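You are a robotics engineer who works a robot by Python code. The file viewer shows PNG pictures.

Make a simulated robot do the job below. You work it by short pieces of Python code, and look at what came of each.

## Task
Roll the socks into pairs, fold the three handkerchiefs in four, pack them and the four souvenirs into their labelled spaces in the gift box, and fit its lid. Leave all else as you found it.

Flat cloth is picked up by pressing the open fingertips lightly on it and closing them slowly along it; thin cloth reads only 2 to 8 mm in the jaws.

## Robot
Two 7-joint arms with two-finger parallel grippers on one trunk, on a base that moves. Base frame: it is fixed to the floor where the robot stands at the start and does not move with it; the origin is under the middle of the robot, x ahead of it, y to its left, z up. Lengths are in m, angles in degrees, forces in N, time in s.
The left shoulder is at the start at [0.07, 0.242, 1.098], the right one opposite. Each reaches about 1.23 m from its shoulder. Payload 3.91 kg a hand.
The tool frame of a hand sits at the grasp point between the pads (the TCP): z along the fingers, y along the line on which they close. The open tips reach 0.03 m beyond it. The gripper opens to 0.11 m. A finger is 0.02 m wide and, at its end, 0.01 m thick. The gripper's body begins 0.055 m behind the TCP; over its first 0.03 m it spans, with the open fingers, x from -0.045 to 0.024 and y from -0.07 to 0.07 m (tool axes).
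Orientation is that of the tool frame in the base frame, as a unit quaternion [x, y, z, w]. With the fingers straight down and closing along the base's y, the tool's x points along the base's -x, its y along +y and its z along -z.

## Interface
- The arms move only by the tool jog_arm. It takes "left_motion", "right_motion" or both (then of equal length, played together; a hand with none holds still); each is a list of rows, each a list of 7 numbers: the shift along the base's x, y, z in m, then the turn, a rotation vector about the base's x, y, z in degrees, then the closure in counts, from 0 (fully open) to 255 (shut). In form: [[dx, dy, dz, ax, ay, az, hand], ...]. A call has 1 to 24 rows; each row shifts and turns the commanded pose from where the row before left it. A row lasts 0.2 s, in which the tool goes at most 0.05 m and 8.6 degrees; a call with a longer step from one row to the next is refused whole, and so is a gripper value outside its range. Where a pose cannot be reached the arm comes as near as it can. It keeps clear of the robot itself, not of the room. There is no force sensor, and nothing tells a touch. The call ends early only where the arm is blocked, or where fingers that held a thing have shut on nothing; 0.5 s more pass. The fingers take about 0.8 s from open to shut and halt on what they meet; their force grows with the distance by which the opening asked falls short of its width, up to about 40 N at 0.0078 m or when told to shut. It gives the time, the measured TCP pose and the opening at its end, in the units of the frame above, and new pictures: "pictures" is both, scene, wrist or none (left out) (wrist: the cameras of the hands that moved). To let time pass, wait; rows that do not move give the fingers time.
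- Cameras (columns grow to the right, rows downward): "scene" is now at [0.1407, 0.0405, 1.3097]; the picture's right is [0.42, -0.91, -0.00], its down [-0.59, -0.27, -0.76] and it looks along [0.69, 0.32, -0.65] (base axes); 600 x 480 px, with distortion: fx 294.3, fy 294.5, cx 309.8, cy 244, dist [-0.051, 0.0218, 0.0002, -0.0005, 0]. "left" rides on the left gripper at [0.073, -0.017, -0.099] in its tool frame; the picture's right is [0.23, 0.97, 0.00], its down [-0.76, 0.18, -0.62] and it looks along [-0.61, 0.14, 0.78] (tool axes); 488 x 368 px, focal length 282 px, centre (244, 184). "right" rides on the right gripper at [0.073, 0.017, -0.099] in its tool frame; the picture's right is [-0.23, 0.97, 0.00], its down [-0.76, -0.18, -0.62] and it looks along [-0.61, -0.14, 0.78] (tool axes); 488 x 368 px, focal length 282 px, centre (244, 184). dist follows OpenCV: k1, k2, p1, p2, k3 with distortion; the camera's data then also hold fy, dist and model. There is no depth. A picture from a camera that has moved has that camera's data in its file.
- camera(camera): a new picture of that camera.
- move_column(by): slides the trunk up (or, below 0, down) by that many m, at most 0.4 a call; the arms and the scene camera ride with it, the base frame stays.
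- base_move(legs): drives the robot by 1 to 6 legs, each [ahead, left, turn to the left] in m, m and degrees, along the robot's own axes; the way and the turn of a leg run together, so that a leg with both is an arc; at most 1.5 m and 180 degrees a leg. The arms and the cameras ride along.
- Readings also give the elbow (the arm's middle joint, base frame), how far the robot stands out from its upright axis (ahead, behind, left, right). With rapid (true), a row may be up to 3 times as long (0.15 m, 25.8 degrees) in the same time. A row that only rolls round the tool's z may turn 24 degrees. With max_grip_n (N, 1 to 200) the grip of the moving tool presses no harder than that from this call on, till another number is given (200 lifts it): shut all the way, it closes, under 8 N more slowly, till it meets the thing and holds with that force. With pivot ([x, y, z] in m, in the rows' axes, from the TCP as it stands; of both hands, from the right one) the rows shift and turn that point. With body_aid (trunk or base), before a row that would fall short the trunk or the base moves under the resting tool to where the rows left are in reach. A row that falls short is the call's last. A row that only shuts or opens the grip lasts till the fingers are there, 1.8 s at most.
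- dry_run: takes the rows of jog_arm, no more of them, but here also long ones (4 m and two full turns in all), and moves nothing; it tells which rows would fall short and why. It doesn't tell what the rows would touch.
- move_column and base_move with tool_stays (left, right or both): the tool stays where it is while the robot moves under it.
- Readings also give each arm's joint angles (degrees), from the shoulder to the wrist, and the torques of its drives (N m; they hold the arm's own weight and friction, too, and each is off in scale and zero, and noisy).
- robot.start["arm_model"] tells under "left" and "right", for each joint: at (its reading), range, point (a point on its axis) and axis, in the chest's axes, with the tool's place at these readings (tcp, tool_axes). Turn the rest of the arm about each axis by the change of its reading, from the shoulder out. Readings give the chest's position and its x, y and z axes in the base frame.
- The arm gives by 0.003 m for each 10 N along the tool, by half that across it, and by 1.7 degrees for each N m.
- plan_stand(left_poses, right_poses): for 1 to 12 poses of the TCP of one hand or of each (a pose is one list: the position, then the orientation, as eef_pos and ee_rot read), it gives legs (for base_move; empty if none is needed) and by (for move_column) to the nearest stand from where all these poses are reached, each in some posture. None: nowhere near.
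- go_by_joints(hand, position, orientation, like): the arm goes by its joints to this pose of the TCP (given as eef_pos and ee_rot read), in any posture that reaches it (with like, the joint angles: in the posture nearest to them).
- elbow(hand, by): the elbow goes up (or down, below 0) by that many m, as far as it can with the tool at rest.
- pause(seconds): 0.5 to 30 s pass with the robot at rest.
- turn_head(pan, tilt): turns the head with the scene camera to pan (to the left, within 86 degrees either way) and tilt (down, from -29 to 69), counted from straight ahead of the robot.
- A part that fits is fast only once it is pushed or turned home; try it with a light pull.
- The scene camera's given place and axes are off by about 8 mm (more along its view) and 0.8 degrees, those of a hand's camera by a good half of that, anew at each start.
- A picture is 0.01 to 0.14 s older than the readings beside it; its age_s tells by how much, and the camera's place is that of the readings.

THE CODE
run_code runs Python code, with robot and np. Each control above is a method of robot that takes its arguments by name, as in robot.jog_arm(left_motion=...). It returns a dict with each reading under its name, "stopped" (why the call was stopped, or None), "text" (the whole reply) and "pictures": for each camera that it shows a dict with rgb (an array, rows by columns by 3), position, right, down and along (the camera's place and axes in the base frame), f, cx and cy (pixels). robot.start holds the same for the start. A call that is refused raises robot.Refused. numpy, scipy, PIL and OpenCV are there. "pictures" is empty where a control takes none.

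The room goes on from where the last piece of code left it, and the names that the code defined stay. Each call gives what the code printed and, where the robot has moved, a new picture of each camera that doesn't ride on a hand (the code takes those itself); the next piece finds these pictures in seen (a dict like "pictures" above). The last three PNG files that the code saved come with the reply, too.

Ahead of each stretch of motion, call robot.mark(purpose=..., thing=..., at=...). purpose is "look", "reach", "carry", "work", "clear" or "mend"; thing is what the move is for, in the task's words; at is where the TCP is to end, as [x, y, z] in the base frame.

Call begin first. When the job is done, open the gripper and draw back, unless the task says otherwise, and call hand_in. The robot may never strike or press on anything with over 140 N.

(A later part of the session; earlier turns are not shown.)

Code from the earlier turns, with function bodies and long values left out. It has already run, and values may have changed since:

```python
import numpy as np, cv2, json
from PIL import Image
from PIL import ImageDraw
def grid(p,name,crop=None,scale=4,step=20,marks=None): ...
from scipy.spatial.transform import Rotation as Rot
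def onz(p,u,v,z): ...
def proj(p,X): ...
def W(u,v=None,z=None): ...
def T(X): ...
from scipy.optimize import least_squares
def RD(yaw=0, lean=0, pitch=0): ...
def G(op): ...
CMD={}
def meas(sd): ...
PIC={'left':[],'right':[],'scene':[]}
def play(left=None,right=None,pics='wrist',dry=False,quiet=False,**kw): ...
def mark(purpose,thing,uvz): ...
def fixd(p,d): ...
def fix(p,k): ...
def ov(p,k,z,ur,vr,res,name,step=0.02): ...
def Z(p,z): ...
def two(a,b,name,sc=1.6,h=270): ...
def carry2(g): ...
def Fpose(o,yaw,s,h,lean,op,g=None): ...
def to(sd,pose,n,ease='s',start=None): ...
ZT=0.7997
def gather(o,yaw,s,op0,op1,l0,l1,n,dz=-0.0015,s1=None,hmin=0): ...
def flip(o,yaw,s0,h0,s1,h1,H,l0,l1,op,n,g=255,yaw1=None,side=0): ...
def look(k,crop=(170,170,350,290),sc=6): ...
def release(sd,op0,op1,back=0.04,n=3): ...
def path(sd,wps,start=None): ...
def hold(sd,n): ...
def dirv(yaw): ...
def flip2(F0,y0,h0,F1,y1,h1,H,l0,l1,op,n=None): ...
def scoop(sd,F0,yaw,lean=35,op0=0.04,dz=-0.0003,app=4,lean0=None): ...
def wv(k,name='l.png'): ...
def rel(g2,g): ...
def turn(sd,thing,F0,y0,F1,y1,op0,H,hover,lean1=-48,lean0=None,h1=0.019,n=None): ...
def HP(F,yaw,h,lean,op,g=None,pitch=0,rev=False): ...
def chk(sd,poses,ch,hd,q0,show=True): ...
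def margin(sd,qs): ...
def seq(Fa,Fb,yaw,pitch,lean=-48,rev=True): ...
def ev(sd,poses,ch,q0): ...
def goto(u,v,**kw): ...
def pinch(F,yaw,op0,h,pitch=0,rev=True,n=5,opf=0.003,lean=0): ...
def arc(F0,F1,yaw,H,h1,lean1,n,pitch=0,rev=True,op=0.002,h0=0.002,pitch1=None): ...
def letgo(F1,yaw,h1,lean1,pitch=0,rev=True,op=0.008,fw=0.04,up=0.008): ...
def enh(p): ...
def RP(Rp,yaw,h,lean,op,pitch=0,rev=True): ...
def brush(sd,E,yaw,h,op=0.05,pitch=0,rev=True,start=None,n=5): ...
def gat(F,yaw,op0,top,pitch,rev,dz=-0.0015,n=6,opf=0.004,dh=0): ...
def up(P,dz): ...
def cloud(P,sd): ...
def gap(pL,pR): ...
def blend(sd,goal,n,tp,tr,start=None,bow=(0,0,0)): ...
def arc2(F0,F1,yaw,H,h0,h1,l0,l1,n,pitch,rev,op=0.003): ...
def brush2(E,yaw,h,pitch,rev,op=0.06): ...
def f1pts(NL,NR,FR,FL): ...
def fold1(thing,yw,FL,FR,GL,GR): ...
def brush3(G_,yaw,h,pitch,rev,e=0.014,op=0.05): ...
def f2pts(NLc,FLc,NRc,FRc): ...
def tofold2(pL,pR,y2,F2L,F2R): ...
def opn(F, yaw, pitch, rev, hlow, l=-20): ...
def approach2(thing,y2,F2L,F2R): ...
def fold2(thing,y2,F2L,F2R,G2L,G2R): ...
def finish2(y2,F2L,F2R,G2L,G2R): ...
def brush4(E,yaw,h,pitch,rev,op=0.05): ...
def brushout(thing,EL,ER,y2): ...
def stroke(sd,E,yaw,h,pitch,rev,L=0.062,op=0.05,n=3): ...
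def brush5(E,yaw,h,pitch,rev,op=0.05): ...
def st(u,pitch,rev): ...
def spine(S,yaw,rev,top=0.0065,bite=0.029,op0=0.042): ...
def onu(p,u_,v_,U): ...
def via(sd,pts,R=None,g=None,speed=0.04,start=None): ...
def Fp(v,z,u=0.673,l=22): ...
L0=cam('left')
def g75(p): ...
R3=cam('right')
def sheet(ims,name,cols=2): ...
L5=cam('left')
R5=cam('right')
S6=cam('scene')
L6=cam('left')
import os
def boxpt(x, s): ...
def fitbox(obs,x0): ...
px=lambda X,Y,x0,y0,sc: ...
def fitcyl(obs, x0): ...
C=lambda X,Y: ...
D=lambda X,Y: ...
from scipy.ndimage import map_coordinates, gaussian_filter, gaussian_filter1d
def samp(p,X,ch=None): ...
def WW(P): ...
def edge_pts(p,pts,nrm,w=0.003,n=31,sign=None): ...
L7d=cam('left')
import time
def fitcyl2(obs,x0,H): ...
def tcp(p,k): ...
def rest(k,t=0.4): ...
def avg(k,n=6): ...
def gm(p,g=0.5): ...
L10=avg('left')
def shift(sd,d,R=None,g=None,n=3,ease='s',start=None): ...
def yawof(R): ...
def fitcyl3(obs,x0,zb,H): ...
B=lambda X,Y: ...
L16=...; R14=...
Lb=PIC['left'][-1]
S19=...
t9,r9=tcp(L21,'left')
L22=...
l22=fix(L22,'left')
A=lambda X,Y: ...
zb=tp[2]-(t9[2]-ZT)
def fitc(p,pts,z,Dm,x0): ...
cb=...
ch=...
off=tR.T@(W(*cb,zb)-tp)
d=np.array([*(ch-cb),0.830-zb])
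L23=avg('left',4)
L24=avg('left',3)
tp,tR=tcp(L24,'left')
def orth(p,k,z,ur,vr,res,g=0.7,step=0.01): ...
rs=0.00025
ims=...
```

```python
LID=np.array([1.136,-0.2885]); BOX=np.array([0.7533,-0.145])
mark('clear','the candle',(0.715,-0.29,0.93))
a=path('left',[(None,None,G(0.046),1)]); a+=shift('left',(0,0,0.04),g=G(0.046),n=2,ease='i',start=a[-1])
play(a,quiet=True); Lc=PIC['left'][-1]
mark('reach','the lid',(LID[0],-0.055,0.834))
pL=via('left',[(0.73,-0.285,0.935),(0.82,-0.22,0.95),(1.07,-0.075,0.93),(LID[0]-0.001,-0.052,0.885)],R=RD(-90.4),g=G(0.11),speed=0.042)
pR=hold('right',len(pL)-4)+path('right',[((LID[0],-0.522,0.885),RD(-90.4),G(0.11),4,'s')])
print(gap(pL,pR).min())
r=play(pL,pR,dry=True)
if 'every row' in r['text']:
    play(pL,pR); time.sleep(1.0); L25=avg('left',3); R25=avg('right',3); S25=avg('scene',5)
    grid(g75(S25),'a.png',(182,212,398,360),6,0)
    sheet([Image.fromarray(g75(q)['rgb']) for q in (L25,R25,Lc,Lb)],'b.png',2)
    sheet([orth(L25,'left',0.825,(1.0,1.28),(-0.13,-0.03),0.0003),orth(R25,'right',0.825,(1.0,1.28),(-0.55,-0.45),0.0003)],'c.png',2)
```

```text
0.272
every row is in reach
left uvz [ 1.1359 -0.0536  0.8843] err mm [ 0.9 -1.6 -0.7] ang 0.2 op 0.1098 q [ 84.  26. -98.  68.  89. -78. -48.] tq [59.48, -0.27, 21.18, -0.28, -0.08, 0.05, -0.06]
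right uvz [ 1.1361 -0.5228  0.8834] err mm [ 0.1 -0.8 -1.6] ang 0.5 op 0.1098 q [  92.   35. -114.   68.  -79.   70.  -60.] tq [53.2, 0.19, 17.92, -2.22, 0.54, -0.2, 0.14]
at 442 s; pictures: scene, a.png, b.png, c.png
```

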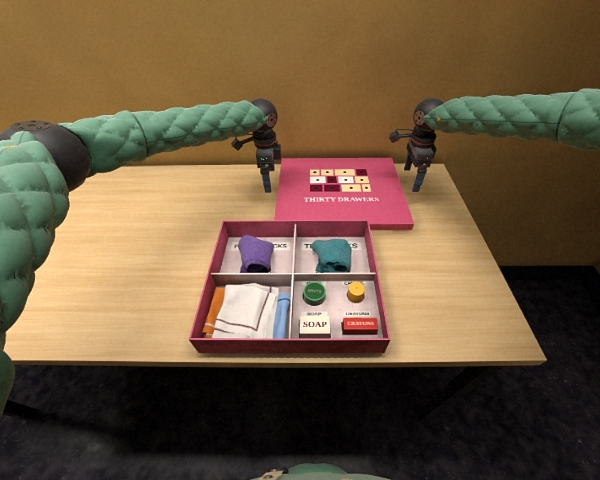

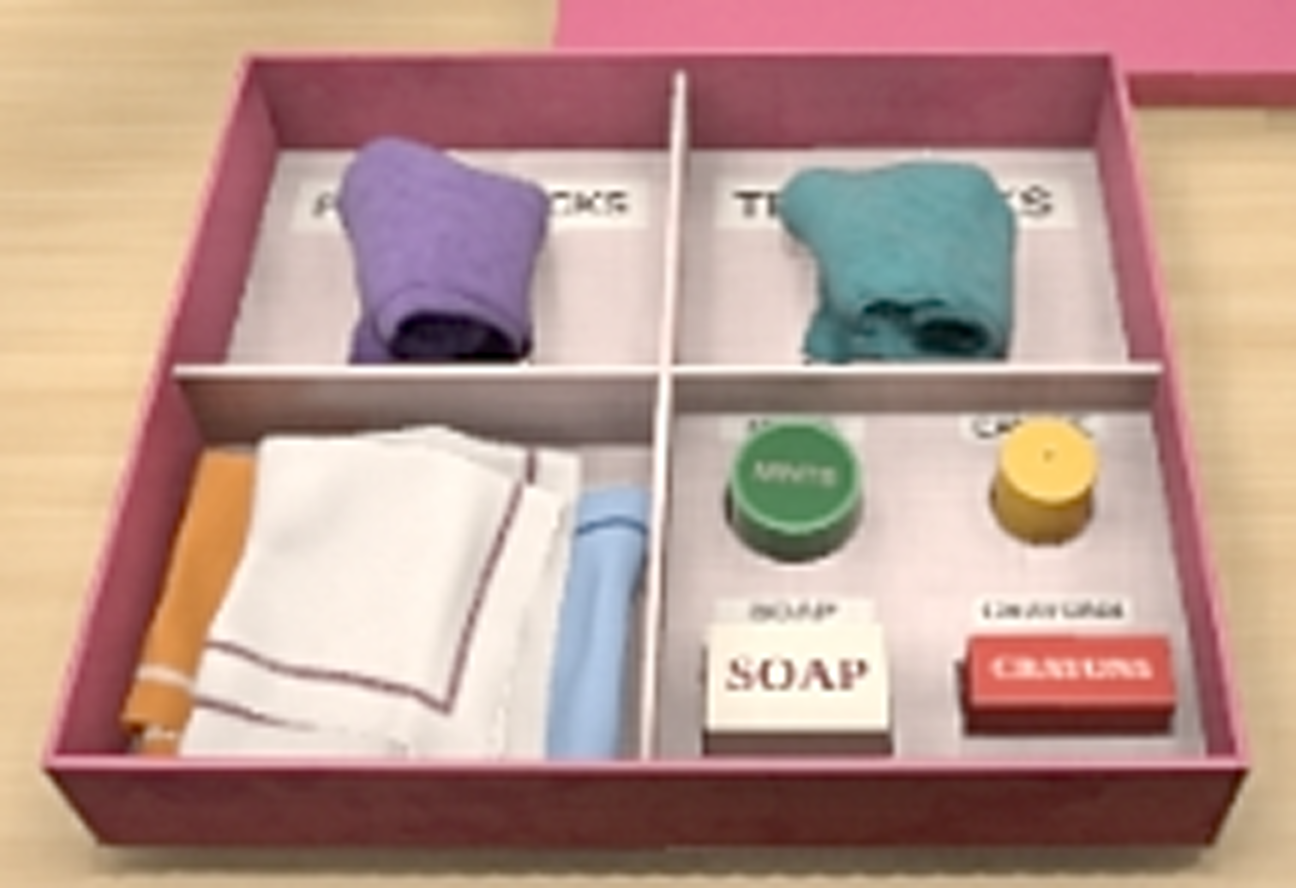

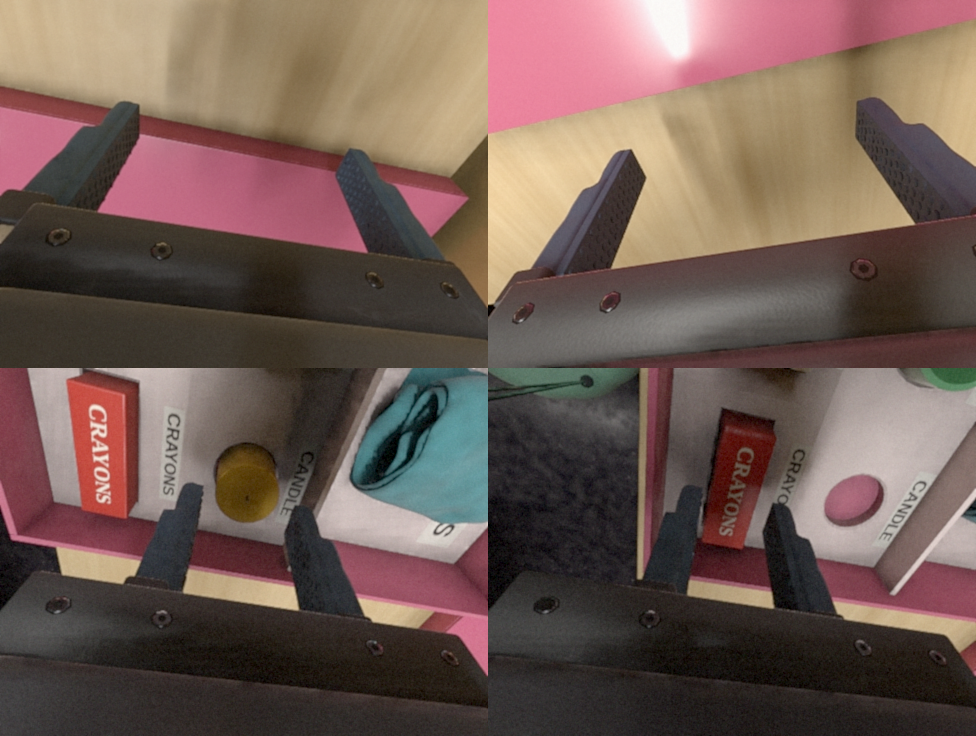

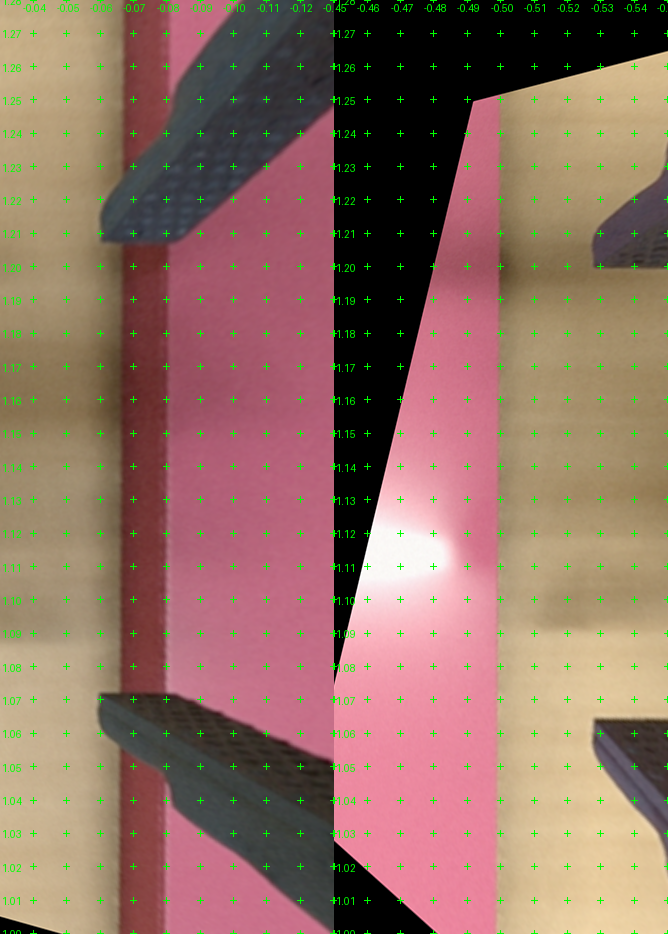

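```python
eL=T(meas('left')[0]-CMD['left'][0]); eR=T(meas('right')[0]-CMD['right'][0]); print(eL,eR)
eL=np.array([0.001,-0.0013,-0.0005]); eR=np.array([0.0004,-0.0008,-0.0006])
vL,vR=-0.0797+0.01,-0.4993-0.01
mark('reach','the lid',(LID[0],vL,0.833))
pL=path('left',[(np.array([LID[0],vL+0.007,0.8335])-eL,RD(-90.35),G(0.11),4,'s'),(np.array([LID[0],vL-0.003,0.833])-eL,None,G(0.11),4,'o')])
pR=path('right',[(np.array([LID[0],vR-0.007,0.8335])-eR,RD(-90.35),G(0.11),4,'s'),(np.array([LID[0],vR+0.003,0.833])-eR,None,G(0.11),4,'o')])
play(pL,pR,pics=None)
time.sleep(0.5); L26=avg('left',3); R26=avg('right',3); S26=avg('scene',5)
print('gap between TCPs',T(meas('left')[0])[1]-T(meas('right')[0])[1],'commanded',T(CMD['left'][0]+W(eL))[1]-T(CMD['right'][0]+W(eR))[1])
sheet([Image.fromarray(cv2.resize(g75(q)['rgb'][:260],None,fx=2,fy=2,interpolation=cv2.INTER_CUBIC)) for q in (L26,R26)],'a.png',1)
```

```text
[ 0.0009 -0.0016 -0.0007] [ 0.0001 -0.0008 -0.0016]
left uvz [ 1.1361 -0.0707  0.834 ] err mm [1.1 0.7 0.5] ang 0.1 op 0.1098 q [ 81.  24. -99.  65.  87. -75. -48.] tq [57.78, -4.69, 21.03, 1.65, 1.12, 0.43, -0.07]
right uvz [ 1.1363 -0.5082  0.8325] err mm [ 0.7 -2.7 -1.1] ang 0.4 op 0.1098 q [  89.   33. -114.   65.  -80.   67.  -59.] tq [53.56, -2.05, 17.56, 0.59, 1.12, -0.6, 0.32]
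gap between TCPs 0.43748945337710254 commanded 0.4335999999999999
at 444 s; pictures: scene, a.png
```

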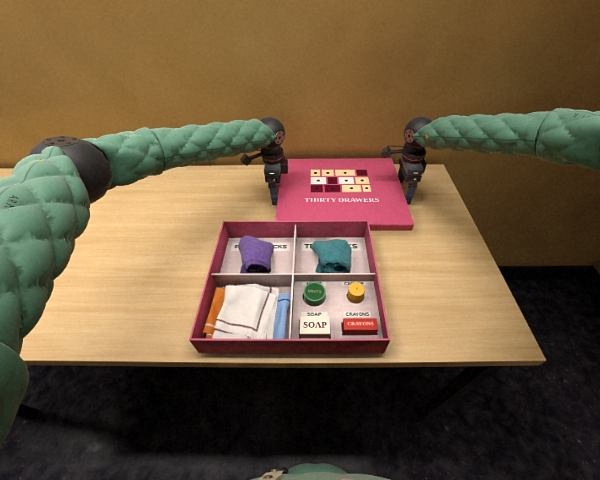

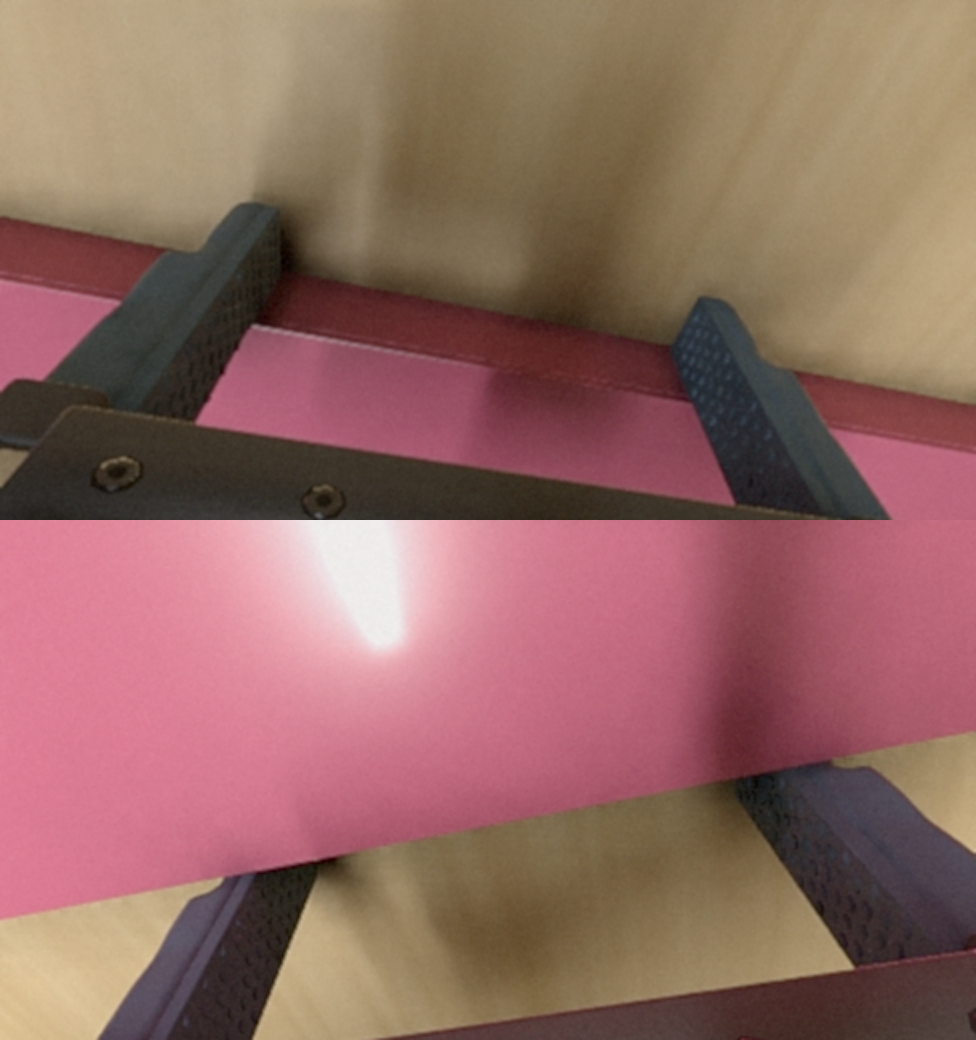

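```python
mark('carry','the lid',(BOX[0],BOX[1]+0.219,0.88))
pL=shift('left',(0,-0.003,0),n=2,ease='l'); pR=shift('right',(0,0.003,0),n=2,ease='l')
pL+=shift('left',(0,0,0),n=1,start=pL[-1]); pR+=shift('right',(0,0,0),n=1,start=pR[-1])
pL+=shift('left',(0,0,0.025),n=4,start=pL[-1]); pR+=shift('right',(0,0,0.025),n=4,start=pR[-1])
play(pL,pR,pics=None)
time.sleep(0.8); L27=avg('left',3); R27=avg('right',3); S27=avg('scene',5)
print('gap between TCPs',T(meas('left')[0])[1]-T(meas('right')[0])[1])
sheet([Image.fromarray(cv2.resize(g75(q)['rgb'][:260],None,fx=2,fy=2,interpolation=cv2.INTER_CUBIC)) for q in (L27,R27)],'a.png',1)
grid(g75(S27),'b.png',(245,130,435,245),6,10)
```

```text
left uvz [ 1.1363 -0.0723  0.8568] err mm [ 1.3  2.1 -1.7] ang 0.4 op 0.1098 q [ 82.  24. -98.  66.  87. -77. -47.] tq [60.46, -7.82, 24.61, 3.68, 1.75, 1.02, -0.08]
right uvz [ 1.1363 -0.5076  0.8565] err mm [ 0.7 -5.1 -2.1] ang 0.5 op 0.1098 q [  90.   34. -114.   67.  -80.   69.  -59.] tq [54.98, -7.17, 22.25, 2.06, 2.25, -1.33, 0.33]
gap between TCPs 0.4352470557858403
at 446 s; pictures: scene, a.png, b.png
```

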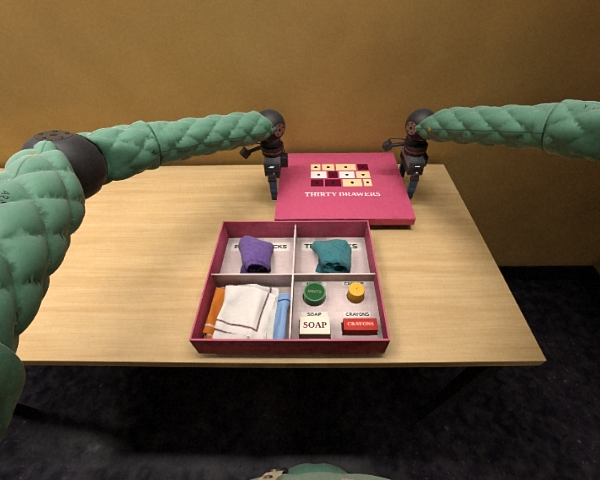

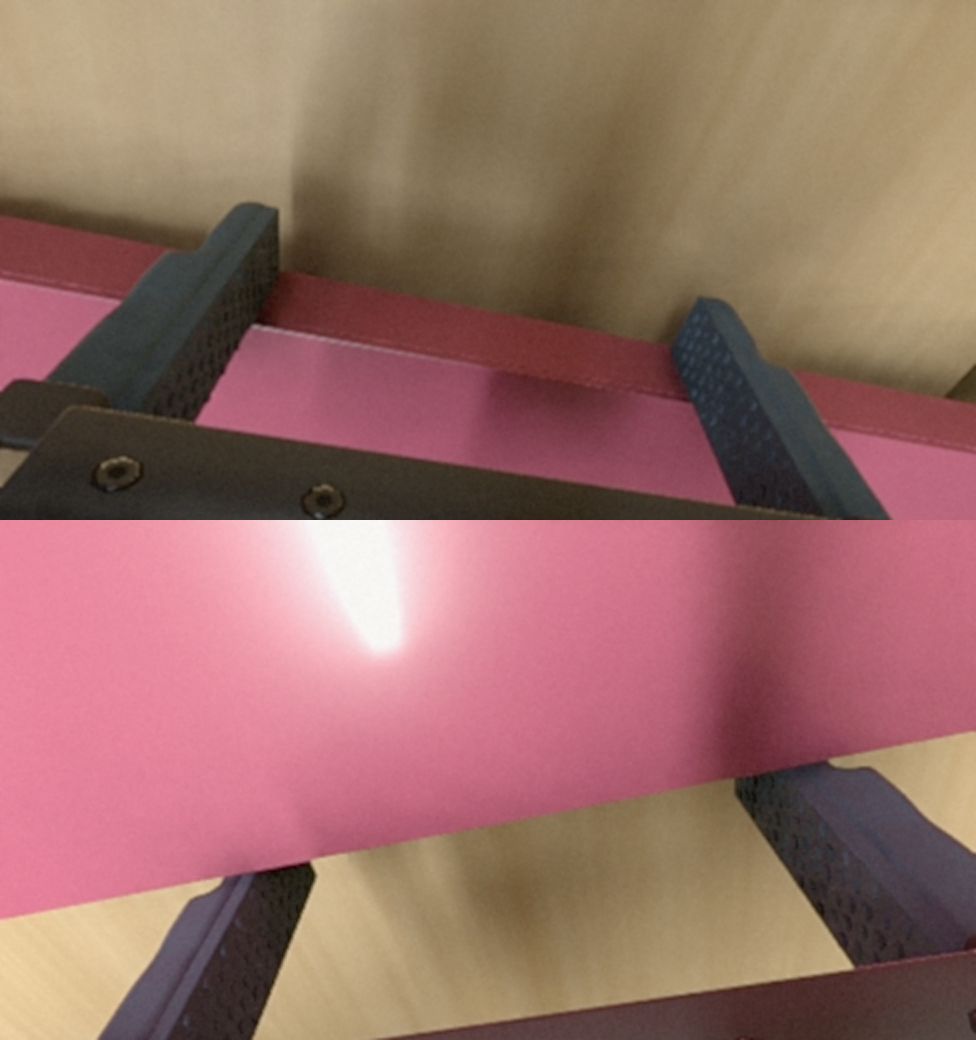

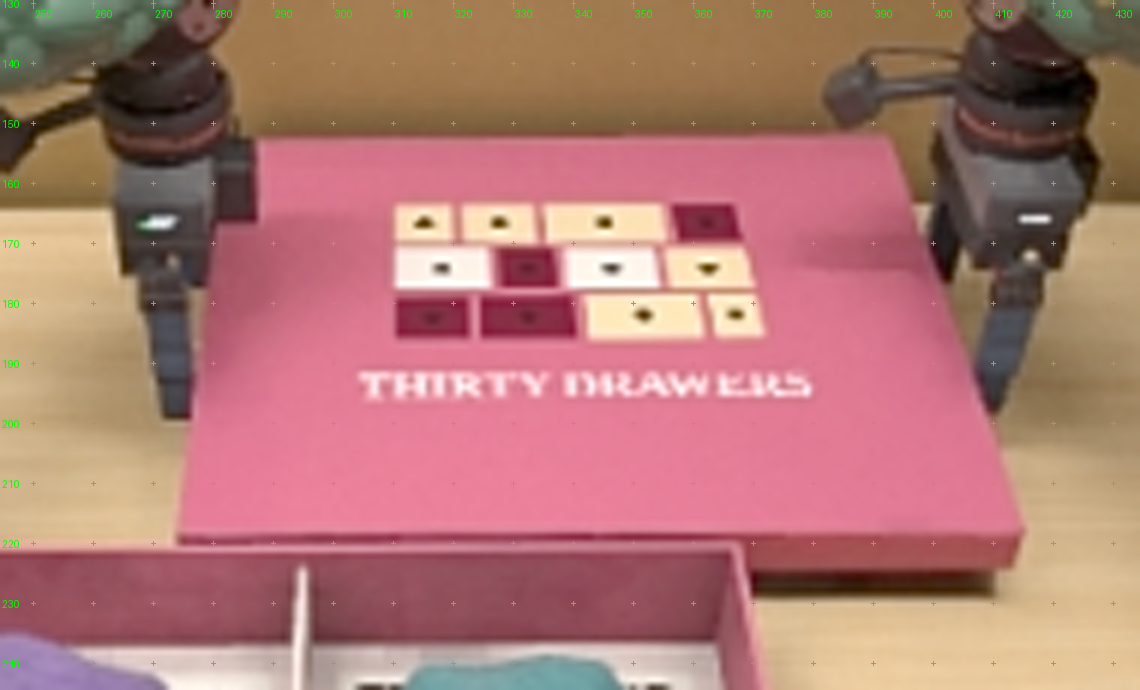

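```python
def both(pts,speed=0.028,sq=0.0):
    z=(np.zeros(3),np.eye(3),0); P=via('left',pts,speed=speed,start=z); n=len(P); oL=[];oR=[]
    for i,(d,_,_) in enumerate(P):
        s_=W(0,sq*(i+1)/n,0)
        oL.append((CMD['left'][0]+d-s_,CMD['left'][1],CMD['left'][2])); oR.append((CMD['right'][0]+d+s_,CMD['right'][1],CMD['right'][2]))
    return oL,oR
mid=(T(meas('left')[0])+T(meas('right')[0]))/2; print(mid)
du,dv=BOX[0]-LID[0],BOX[1]-mid[1]
pL,pR=both([(0,0,0.035),(-0.012,0.004,0.062),(-0.06,0.022,0.071),(du+0.04,dv-0.015,0.069),(du,dv,0.056)],speed=0.024,sq=0.0005)
print(len(pL)); r=play(pL,pR,dry=True)
if 'every row' in r['text'] and len(pL)<=24:
    play(pL,pR,pics=None)
    time.sleep(0.8); L28=avg('left',4); R28=avg('right',4); S28=avg('scene',6)
    print('gap between TCPs',T(meas('left')[0])[1]-T(meas('right')[0])[1])
    sheet([Image.fromarray(cv2.resize(g75(q)['rgb'][:260],None,fx=2,fy=2,interpolation=cv2.INTER_CUBIC)) for q in (L28,R28)],'a.png',1)
    grid(g75(S28),'b.png',(165,195,415,365),5,10)
```

```text
[ 1.1363 -0.2899  0.8567]
23
every row is in reach
left uvz [0.7535 0.074  0.9132] err mm [ 1.2  4.  -1.3] ang 0.4 op 0.1098 q [  86.   62. -103.  128.   78.  -78.  -23.] tq [34.44, -6.41, 23.35, 6.04, 1.39, 2.16, -0.02]
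right uvz [ 0.7531 -0.3594  0.9132] err mm [ 0.2 -2.4 -1.4] ang 0.7 op 0.1098 q [ 101.   46. -120.  127.  -98.   68.   -9.] tq [37.01, -9.42, 21.95, 4.38, 0.98, -3.29, 0.32]
gap between TCPs 0.43345315066945383
at 451 s; pictures: scene, a.png, b.png
```

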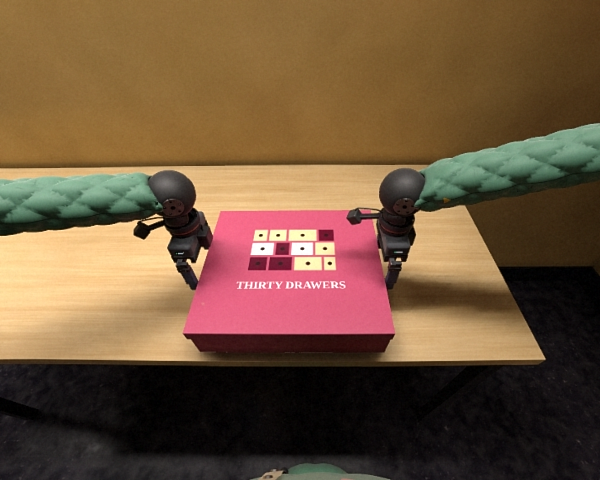

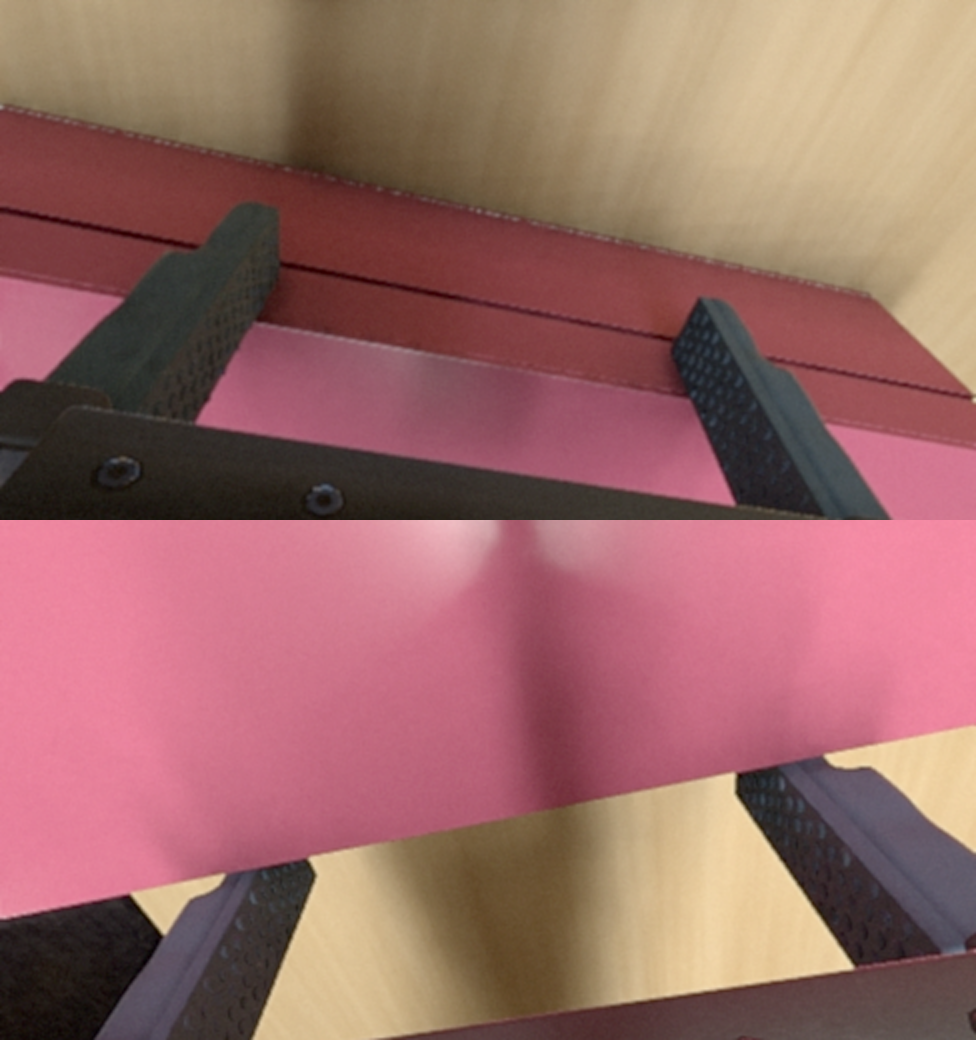

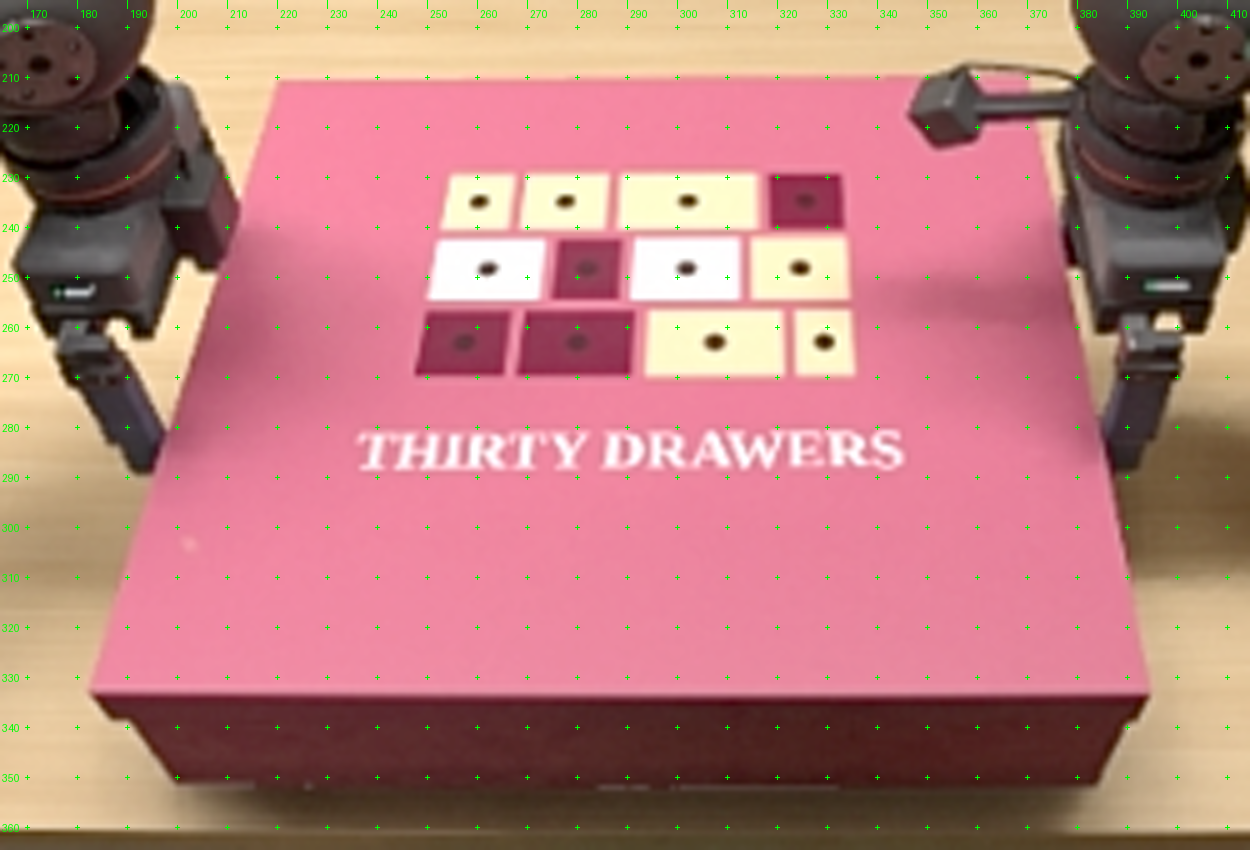

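```python
def eline(p,k,z,axis,c,rng,w=0.007,nseg=3,lin=True,show=False):
    """edge at coordinate c of `axis` (0: u const, 1: v const) over range rng of the other; returns centres of segments"""
    q=fix(p,k); s=np.linspace(-w,w,141); out=[]
    for a,b in zip(np.linspace(*rng,nseg+1)[:-1],np.linspace(*rng,nseg+1)[1:]):
        t=np.linspace(a,b,40); S,Tt=np.meshgrid(c+s,t,indexing='ij')
        P=np.stack([S,Tt,np.full_like(S,z)] if axis==0 else [Tt,S,np.full_like(S,z)],-1).reshape(-1,3)
        col,_=samp(q,WW(P)); col=col.reshape(len(s),len(t),3).mean(1)
        g=np.linalg.norm(gaussian_filter1d(col,5,axis=0,order=1),axis=1); i=g[8:-8].argmax()+8
        m=(g>0.6*g[i])&(np.abs(np.arange(len(s))-i)<30); out.append((round((a+b)/2,3),round(c+float((s[m]*g[m]).sum()/g[m].sum()),4)))
    return out
zl=0.825+(0.9132-0.8333)
print('lid top z',zl)
print('lid near',eline(S28,'scene',zl,0,0.573,(-0.34,0.05)))
print('lid far ',eline(S28,'scene',zl,0,0.934,(-0.28,0.05)))
print('lid left',eline(S28,'scene',zl,1,0.066,(0.58,0.67),nseg=1),eline(S28,'scene',zl,1,0.066,(0.87,0.925),nseg=1))
print('lid rght',eline(S28,'scene',zl,1,-0.353,(0.58,0.67),nseg=1),eline(S28,'scene',zl,1,-0.353,(0.72,0.78),nseg=1),eline(S28,'scene',zl,1,-0.353,(0.86,0.89),nseg=1))
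print('box near rim',eline(S25,'scene',0.868,0,0.576,(-0.34,0.05),w=0.004))
print('box far rim inner',eline(S25,'scene',0.868,0,0.925,(-0.34,0.05),w=0.005))
for nm,p in(('S25',S25),('S28',S28)):
    print(nm,'box near foot',eline(p,'scene',ZT,0,0.578,(-0.34,0.05),w=0.008))
rs=0.0002
ims=[orth(S28,'scene',zl,(0.55,0.61),(0.03,0.09),rs),orth(S28,'scene',zl,(0.55,0.61),(-0.38,-0.32),rs),orth(S28,'scene',zl,(0.90,0.96),(0.03,0.09),rs),orth(S28,'scene',zl,(0.90,0.96),(-0.38,-0.32),rs),
     orth(S25,'scene',0.868,(0.55,0.61),(0.03,0.09),rs),orth(S25,'scene',0.868,(0.55,0.61),(-0.38,-0.32),rs),orth(S25,'scene',0.868,(0.90,0.96),(0.03,0.09),rs),orth(S25,'scene',0.868,(0.90,0.96),(-0.38,-0.32),rs)]
sheet(ims,'a.png',4)
print('L lid top edge',eline(L28,'left',zl,1,0.066,(0.72,0.79),w=0.004,nseg=2),eline(L28,'left',zl,1,0.066,(0.85,0.89),w=0.004,nseg=1))
print('L box foot',eline(L28,'left',ZT,1,0.06,(0.63,0.90),w=0.005))
print('R lid top edge',eline(R28,'right',zl,1,-0.353,(0.70,0.79),w=0.004,nseg=2),eline(R28,'right',zl,1,-0.353,(0.62,0.66),w=0.004,nseg=1))
grid(gm(L28,0.6),'b.png',(330,100,488,240),7,10)
```

```text
lid top z 0.9048999999999999
lid near [(np.float64(-0.275), 0.5721), (np.float64(-0.145), 0.5728), (np.float64(-0.015), 0.5733)]
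lid far  [(np.float64(-0.225), 0.9309), (np.float64(-0.115), 0.9298), (np.float64(-0.005), 0.9298)]
lid left [(np.float64(0.625), 0.0633)] [(np.float64(0.898), 0.061)]
lid rght [(np.float64(0.625), -0.3495)] [(np.float64(0.75), -0.3498)] [(np.float64(0.875), -0.3576)]
box near rim [(np.float64(-0.275), 0.578), (np.float64(-0.145), 0.5789), (np.float64(-0.015), 0.5791)]
box far rim inner [(np.float64(-0.275), 0.9242), (np.float64(-0.145), 0.9255), (np.float64(-0.015), 0.9264)]
S25 box near foot [(np.float64(-0.275), 0.5783), (np.float64(-0.145), 0.571), (np.float64(-0.015), 0.571)]
S28 box near foot [(np.float64(-0.275), 0.5783), (np.float64(-0.145), 0.5794), (np.float64(-0.015), 0.5722)]
L lid top edge [(np.float64(0.738), 0.064), (np.float64(0.772), 0.0639)] [(np.float64(0.87), 0.0635)]
L box foot [(np.float64(0.675), 0.0606), (np.float64(0.765), 0.0574), (np.float64(0.855), 0.0596)]
R lid top edge [(np.float64(0.722), -0.3501), (np.float64(0.768), -0.3501)] [(np.float64(0.64), -0.3501)]
at 451 s; pictures: a.png, b.png
```

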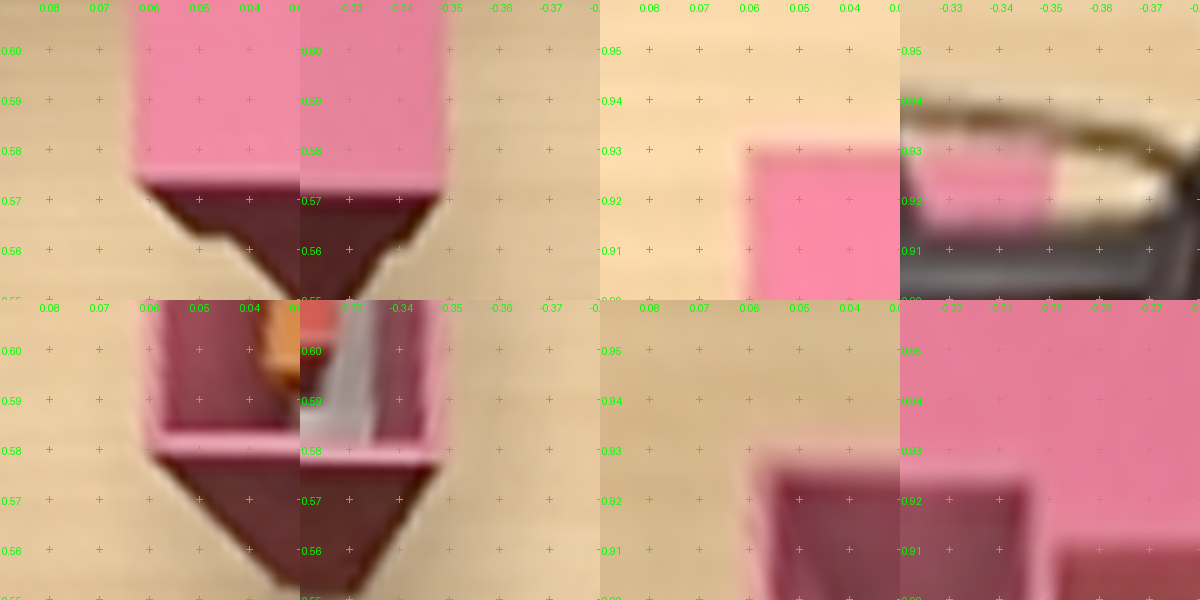

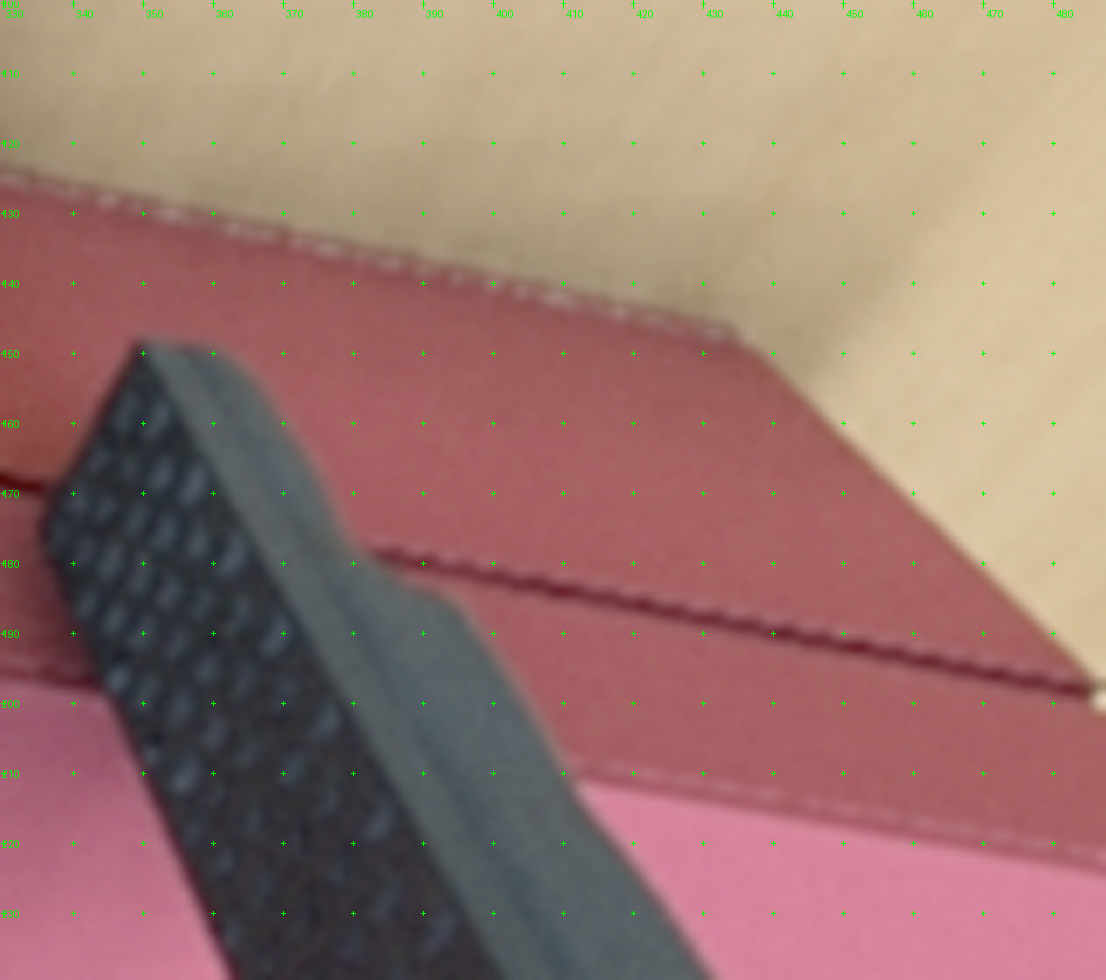

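```python
def lin(p): return (p['rgb']/255.)**2.2
def dot(p,u,v,r=2.2):
    im=lin(p).sum(2); ys,xs=np.mgrid[int(v)-5:int(v)+7,int(u)-5:int(u)+7]
    for _ in range(6):
        d=np.hypot(xs-u,(ys-v)*1.0); sub=im[ys,xs]; ring=(d>r)&(d<r+0.9); bg=np.percentile(sub[ring],60)
        w=np.clip(bg-sub,0,None)*np.clip(r+0.5-d,0,1); u,v=(w*xs).sum()/w.sum(),(w*ys).sum()/w.sum()
    return u,v
d19=[(314.4,172.4),(327,172.4),(344.3,172.3),(317.3,180),(345.4,180),(361.3,179.8),(350.8,187.7),(365.8,187.6)]
d28=[(260.3,234.8),(277.6,234.8),(302,234.6),(262,248.2),(301.8,248.2),(324.4,248),(307.4,263),(329.3,262.9)]
s19=fix(S19,'scene'); s28=fix(S28,'scene'); s25=fix(S25,'scene')
Q=np.array([T(onz(s19,*dot(S19,*d,r=1.8),0.825)) for d in d19]); Q2=np.array([T(onz(s25,*dot(S25,*proj(s25,W(q))[0],r=1.8),0.825)) for q in Q]); print(np.round((Q2-Q)*1000,1)[:,:2].T)
Q=(Q+Q2)/2; U=np.array([dot(S28,*d,r=2.6) for d in d28])
def f(x):
    c=np.array([*LID,0.825]); P=(Q-c)@Rot.from_euler('z',x[3],degrees=True).as_matrix().T+x[:3]
    return (proj(s28,WW(P))-U).ravel()
r=least_squares(f,[0.753,-0.145,0.9,0],x_scale=[.01,.01,.01,1]); print(np.round(r.x,4),np.round(r.fun,2))
for nm,p,k in(('S19',S19,'scene'),('S25',S25,'scene'),('S6',S6,'scene')):
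    print(nm,'left',eline(p,k,0.825,1,-0.08,(0.99,1.08),nseg=1),eline(p,k,0.825,1,-0.08,(1.2,1.27),nseg=1),'right',eline(p,k,0.825,1,-0.498,(0.97,1.05),nseg=1),'near',eline(p,k,0.825,0,0.955,(-0.49,-0.41),nseg=1),'far',eline(p,k,0.825,0,1.317,(-0.44,-0.14),nseg=2,w=0.012))
print(T(np.array(s28['position'])),T(np.array(s25['position'])))
def overlay(p,k,segs,name,crop,sc,g=0.7):
    q=fix(p,k); grid(gm(p,g),name,crop,sc,0); I=Image.open(name); d=ImageDraw.Draw(I)
    for a,b,col in segs:
        uv=proj(q,WW(np.linspace(a,b,60))); uv=(uv-np.array(crop[:2])+0.5)*sc
        for t in uv: d.point(tuple(t),fill=col); d.point((t[0]+1,t[1]),fill=col)
    I.save(name)
def boxsegs(c,Lx,Wd,yaw,z0,z1,col):
    R=Rot.from_euler('z',yaw,degrees=True).as_matrix(); C=[np.array([*c,0])+R@np.array([a*Lx/2,b*Wd/2,0]) for a,b in[(-1,-1),(-1,1),(1,1),(1,-1)]]
    o=[]
    for i in range(4):
        for z in(z0,z1): o.append((C[i]+[0,0,z],C[(i+1)%4]+[0,0,z],col))
        o.append((C[i]+[0,0,z0],C[i]+[0,0,z1],col))
    return o
sg=boxsegs(r.x[:2],0.3615,0.4195,r.x[3]-0.35,r.x[2]-0.025,r.x[2],(0,255,0))+boxsegs(BOX,0.350,0.4095,-0.2,ZT,0.868,(0,255,255))
overlay(S28,'scene',sg,'a.png',(175,200,405,360),6)
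overlay(L28,'left',sg,'b.png',(0,30,488,250),2.8)
```

```text
[[ 1.8  2.5  2.2  0.9  0.5 -0.3 -1.3 -1. ]
 [ 0.  -0.4 -0.3 -0.   0.3  0.3 -0.4 -0.2]]
[ 0.7583 -0.1433  0.897  -0.2334] [-0.07 -0.16  0.22 -0.13 -0.01 -0.01 -0.15  0.14 -0.14  0.37 -0.09  0.45  0.14 -0.36  0.1  -0.28]
S19 left [(np.float64(1.035), -0.0781)] [(np.float64(1.235), -0.0787)] right [(np.float64(1.01), -0.497)] near [(np.float64(-0.45), 0.9527)] far [(np.float64(-0.365), 1.3171), (np.float64(-0.215), 1.3133)]
S25 left [(np.float64(1.035), -0.0781)] [(np.float64(1.235), -0.0788)] right [(np.float64(1.01), -0.4969)] near [(np.float64(-0.45), 0.9546)] far [(np.float64(-0.365), 1.3145), (np.float64(-0.215), 1.3162)]
S6 left [(np.float64(1.035), -0.0782)] [(np.float64(1.235), -0.0786)] right [(np.float64(1.01), -0.4969)] near [(np.float64(-0.45), 0.9532)] far [(np.float64(-0.365), 1.3132), (np.float64(-0.215), 1.3149)]
[ 0.3233 -0.1889  1.4393] [ 0.3289 -0.1919  1.4369]
at 451 s; pictures: a.png, b.png
```

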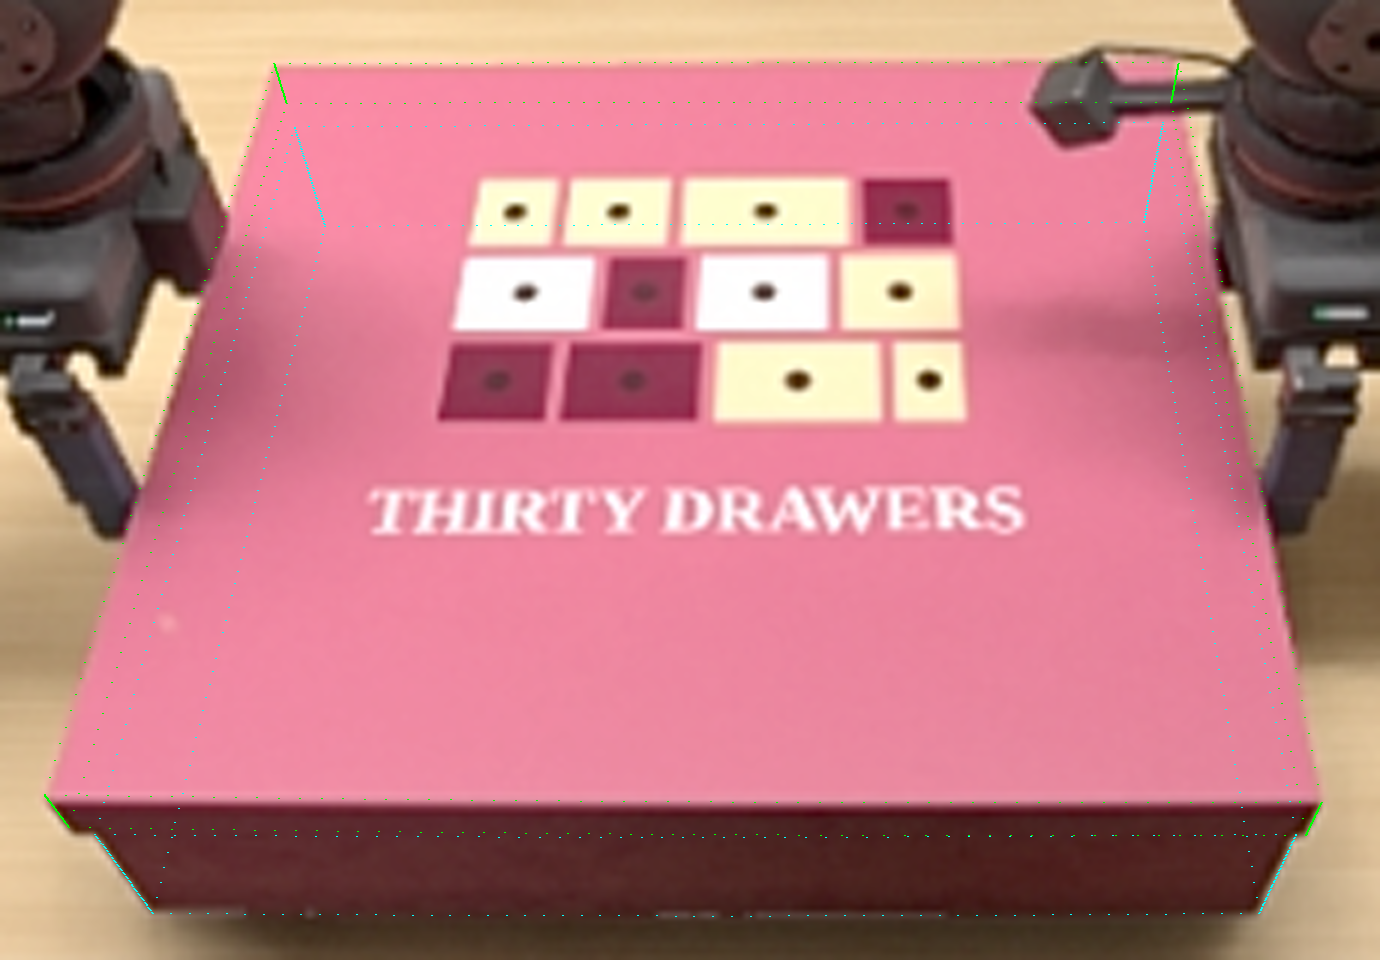

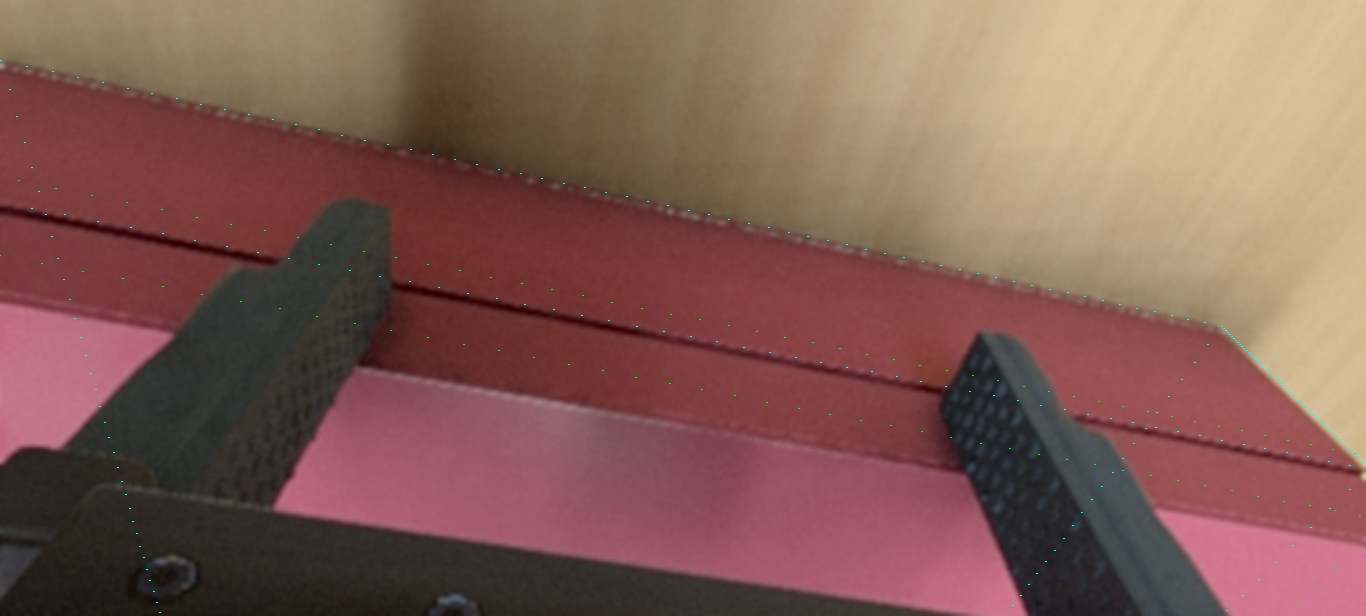

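```python
for nm,p,z in(('S25',S25,0.825),('S26',S26,0.825),('S27',S27,0.8484)):
    print(nm,'left',eline(p,'scene',z,1,-0.08,(0.99,1.05),nseg=1),'right',eline(p,'scene',z,1,-0.498,(0.97,1.03),nseg=1),'near',eline(p,'scene',z,0,0.955,(-0.49,-0.41),nseg=1),'far',eline(p,'scene',z,0,1.317,(-0.44,-0.18),nseg=2,w=0.012))
rs=0.0002
ims=[orth(L25,'left',0.825,(1.27,1.34),(-0.12,-0.05),rs),orth(L25,'left',ZT,(1.27,1.34),(-0.12,-0.05),rs),orth(R5,'right',0.825,(0.93,1.0),(-0.52,-0.45),rs),orth(R5,'right',ZT,(0.93,1.0),(-0.52,-0.45),rs),
     orth(L28,'left',ZT,(0.88,0.95),(0.025,0.095),rs),orth(L28,'left',0.868,(0.88,0.95),(0.025,0.095),rs),orth(L28,'left',0.879,(0.88,0.95),(0.025,0.095),rs),orth(L28,'left',0.904,(0.86,0.93),(0.025,0.095),rs)]
sheet(ims,'a.png',4)
# table texture seen by the loaded and unloaded hands
ims=[orth(p,'right',ZT,(1.03,1.25),(-0.62,-0.50),0.0004,1.0,0.02) for p in(R25,R26,R27)]+[orth(p,'left',ZT,(1.03,1.25),(-0.09,0.03),0.0004,1.0,0.02) for p in(L25,L26,L27)]
def hp(I):
    a=np.array(I.convert('L')).astype(float); h=gaussian_filter(a,1.5)-gaussian_filter(a,8); return Image.fromarray(np.clip(128+h*18,0,255).astype(np.uint8)).convert('RGB')
sheet([hp(i) for i in ims],'b.png',6)
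```

```text
S25 left [(np.float64(1.02), -0.0779)] right [(np.float64(1.0), -0.4969)] near [(np.float64(-0.45), 0.9546)] far [(np.float64(-0.375), 1.3145), (np.float64(-0.245), 1.3157)]
S26 left [(np.float64(1.02), -0.0814)] right [(np.float64(1.0), -0.4974)] near [(np.float64(-0.45), 0.9529)] far [(np.float64(-0.375), 1.317), (np.float64(-0.245), 1.3134)]
S27 left [(np.float64(1.02), -0.0827)] right [(np.float64(1.0), -0.4975)] near [(np.float64(-0.45), 0.9539)] far [(np.float64(-0.375), 1.3145), (np.float64(-0.245), 1.3156)]
at 451 s; pictures: a.png, b.png
```

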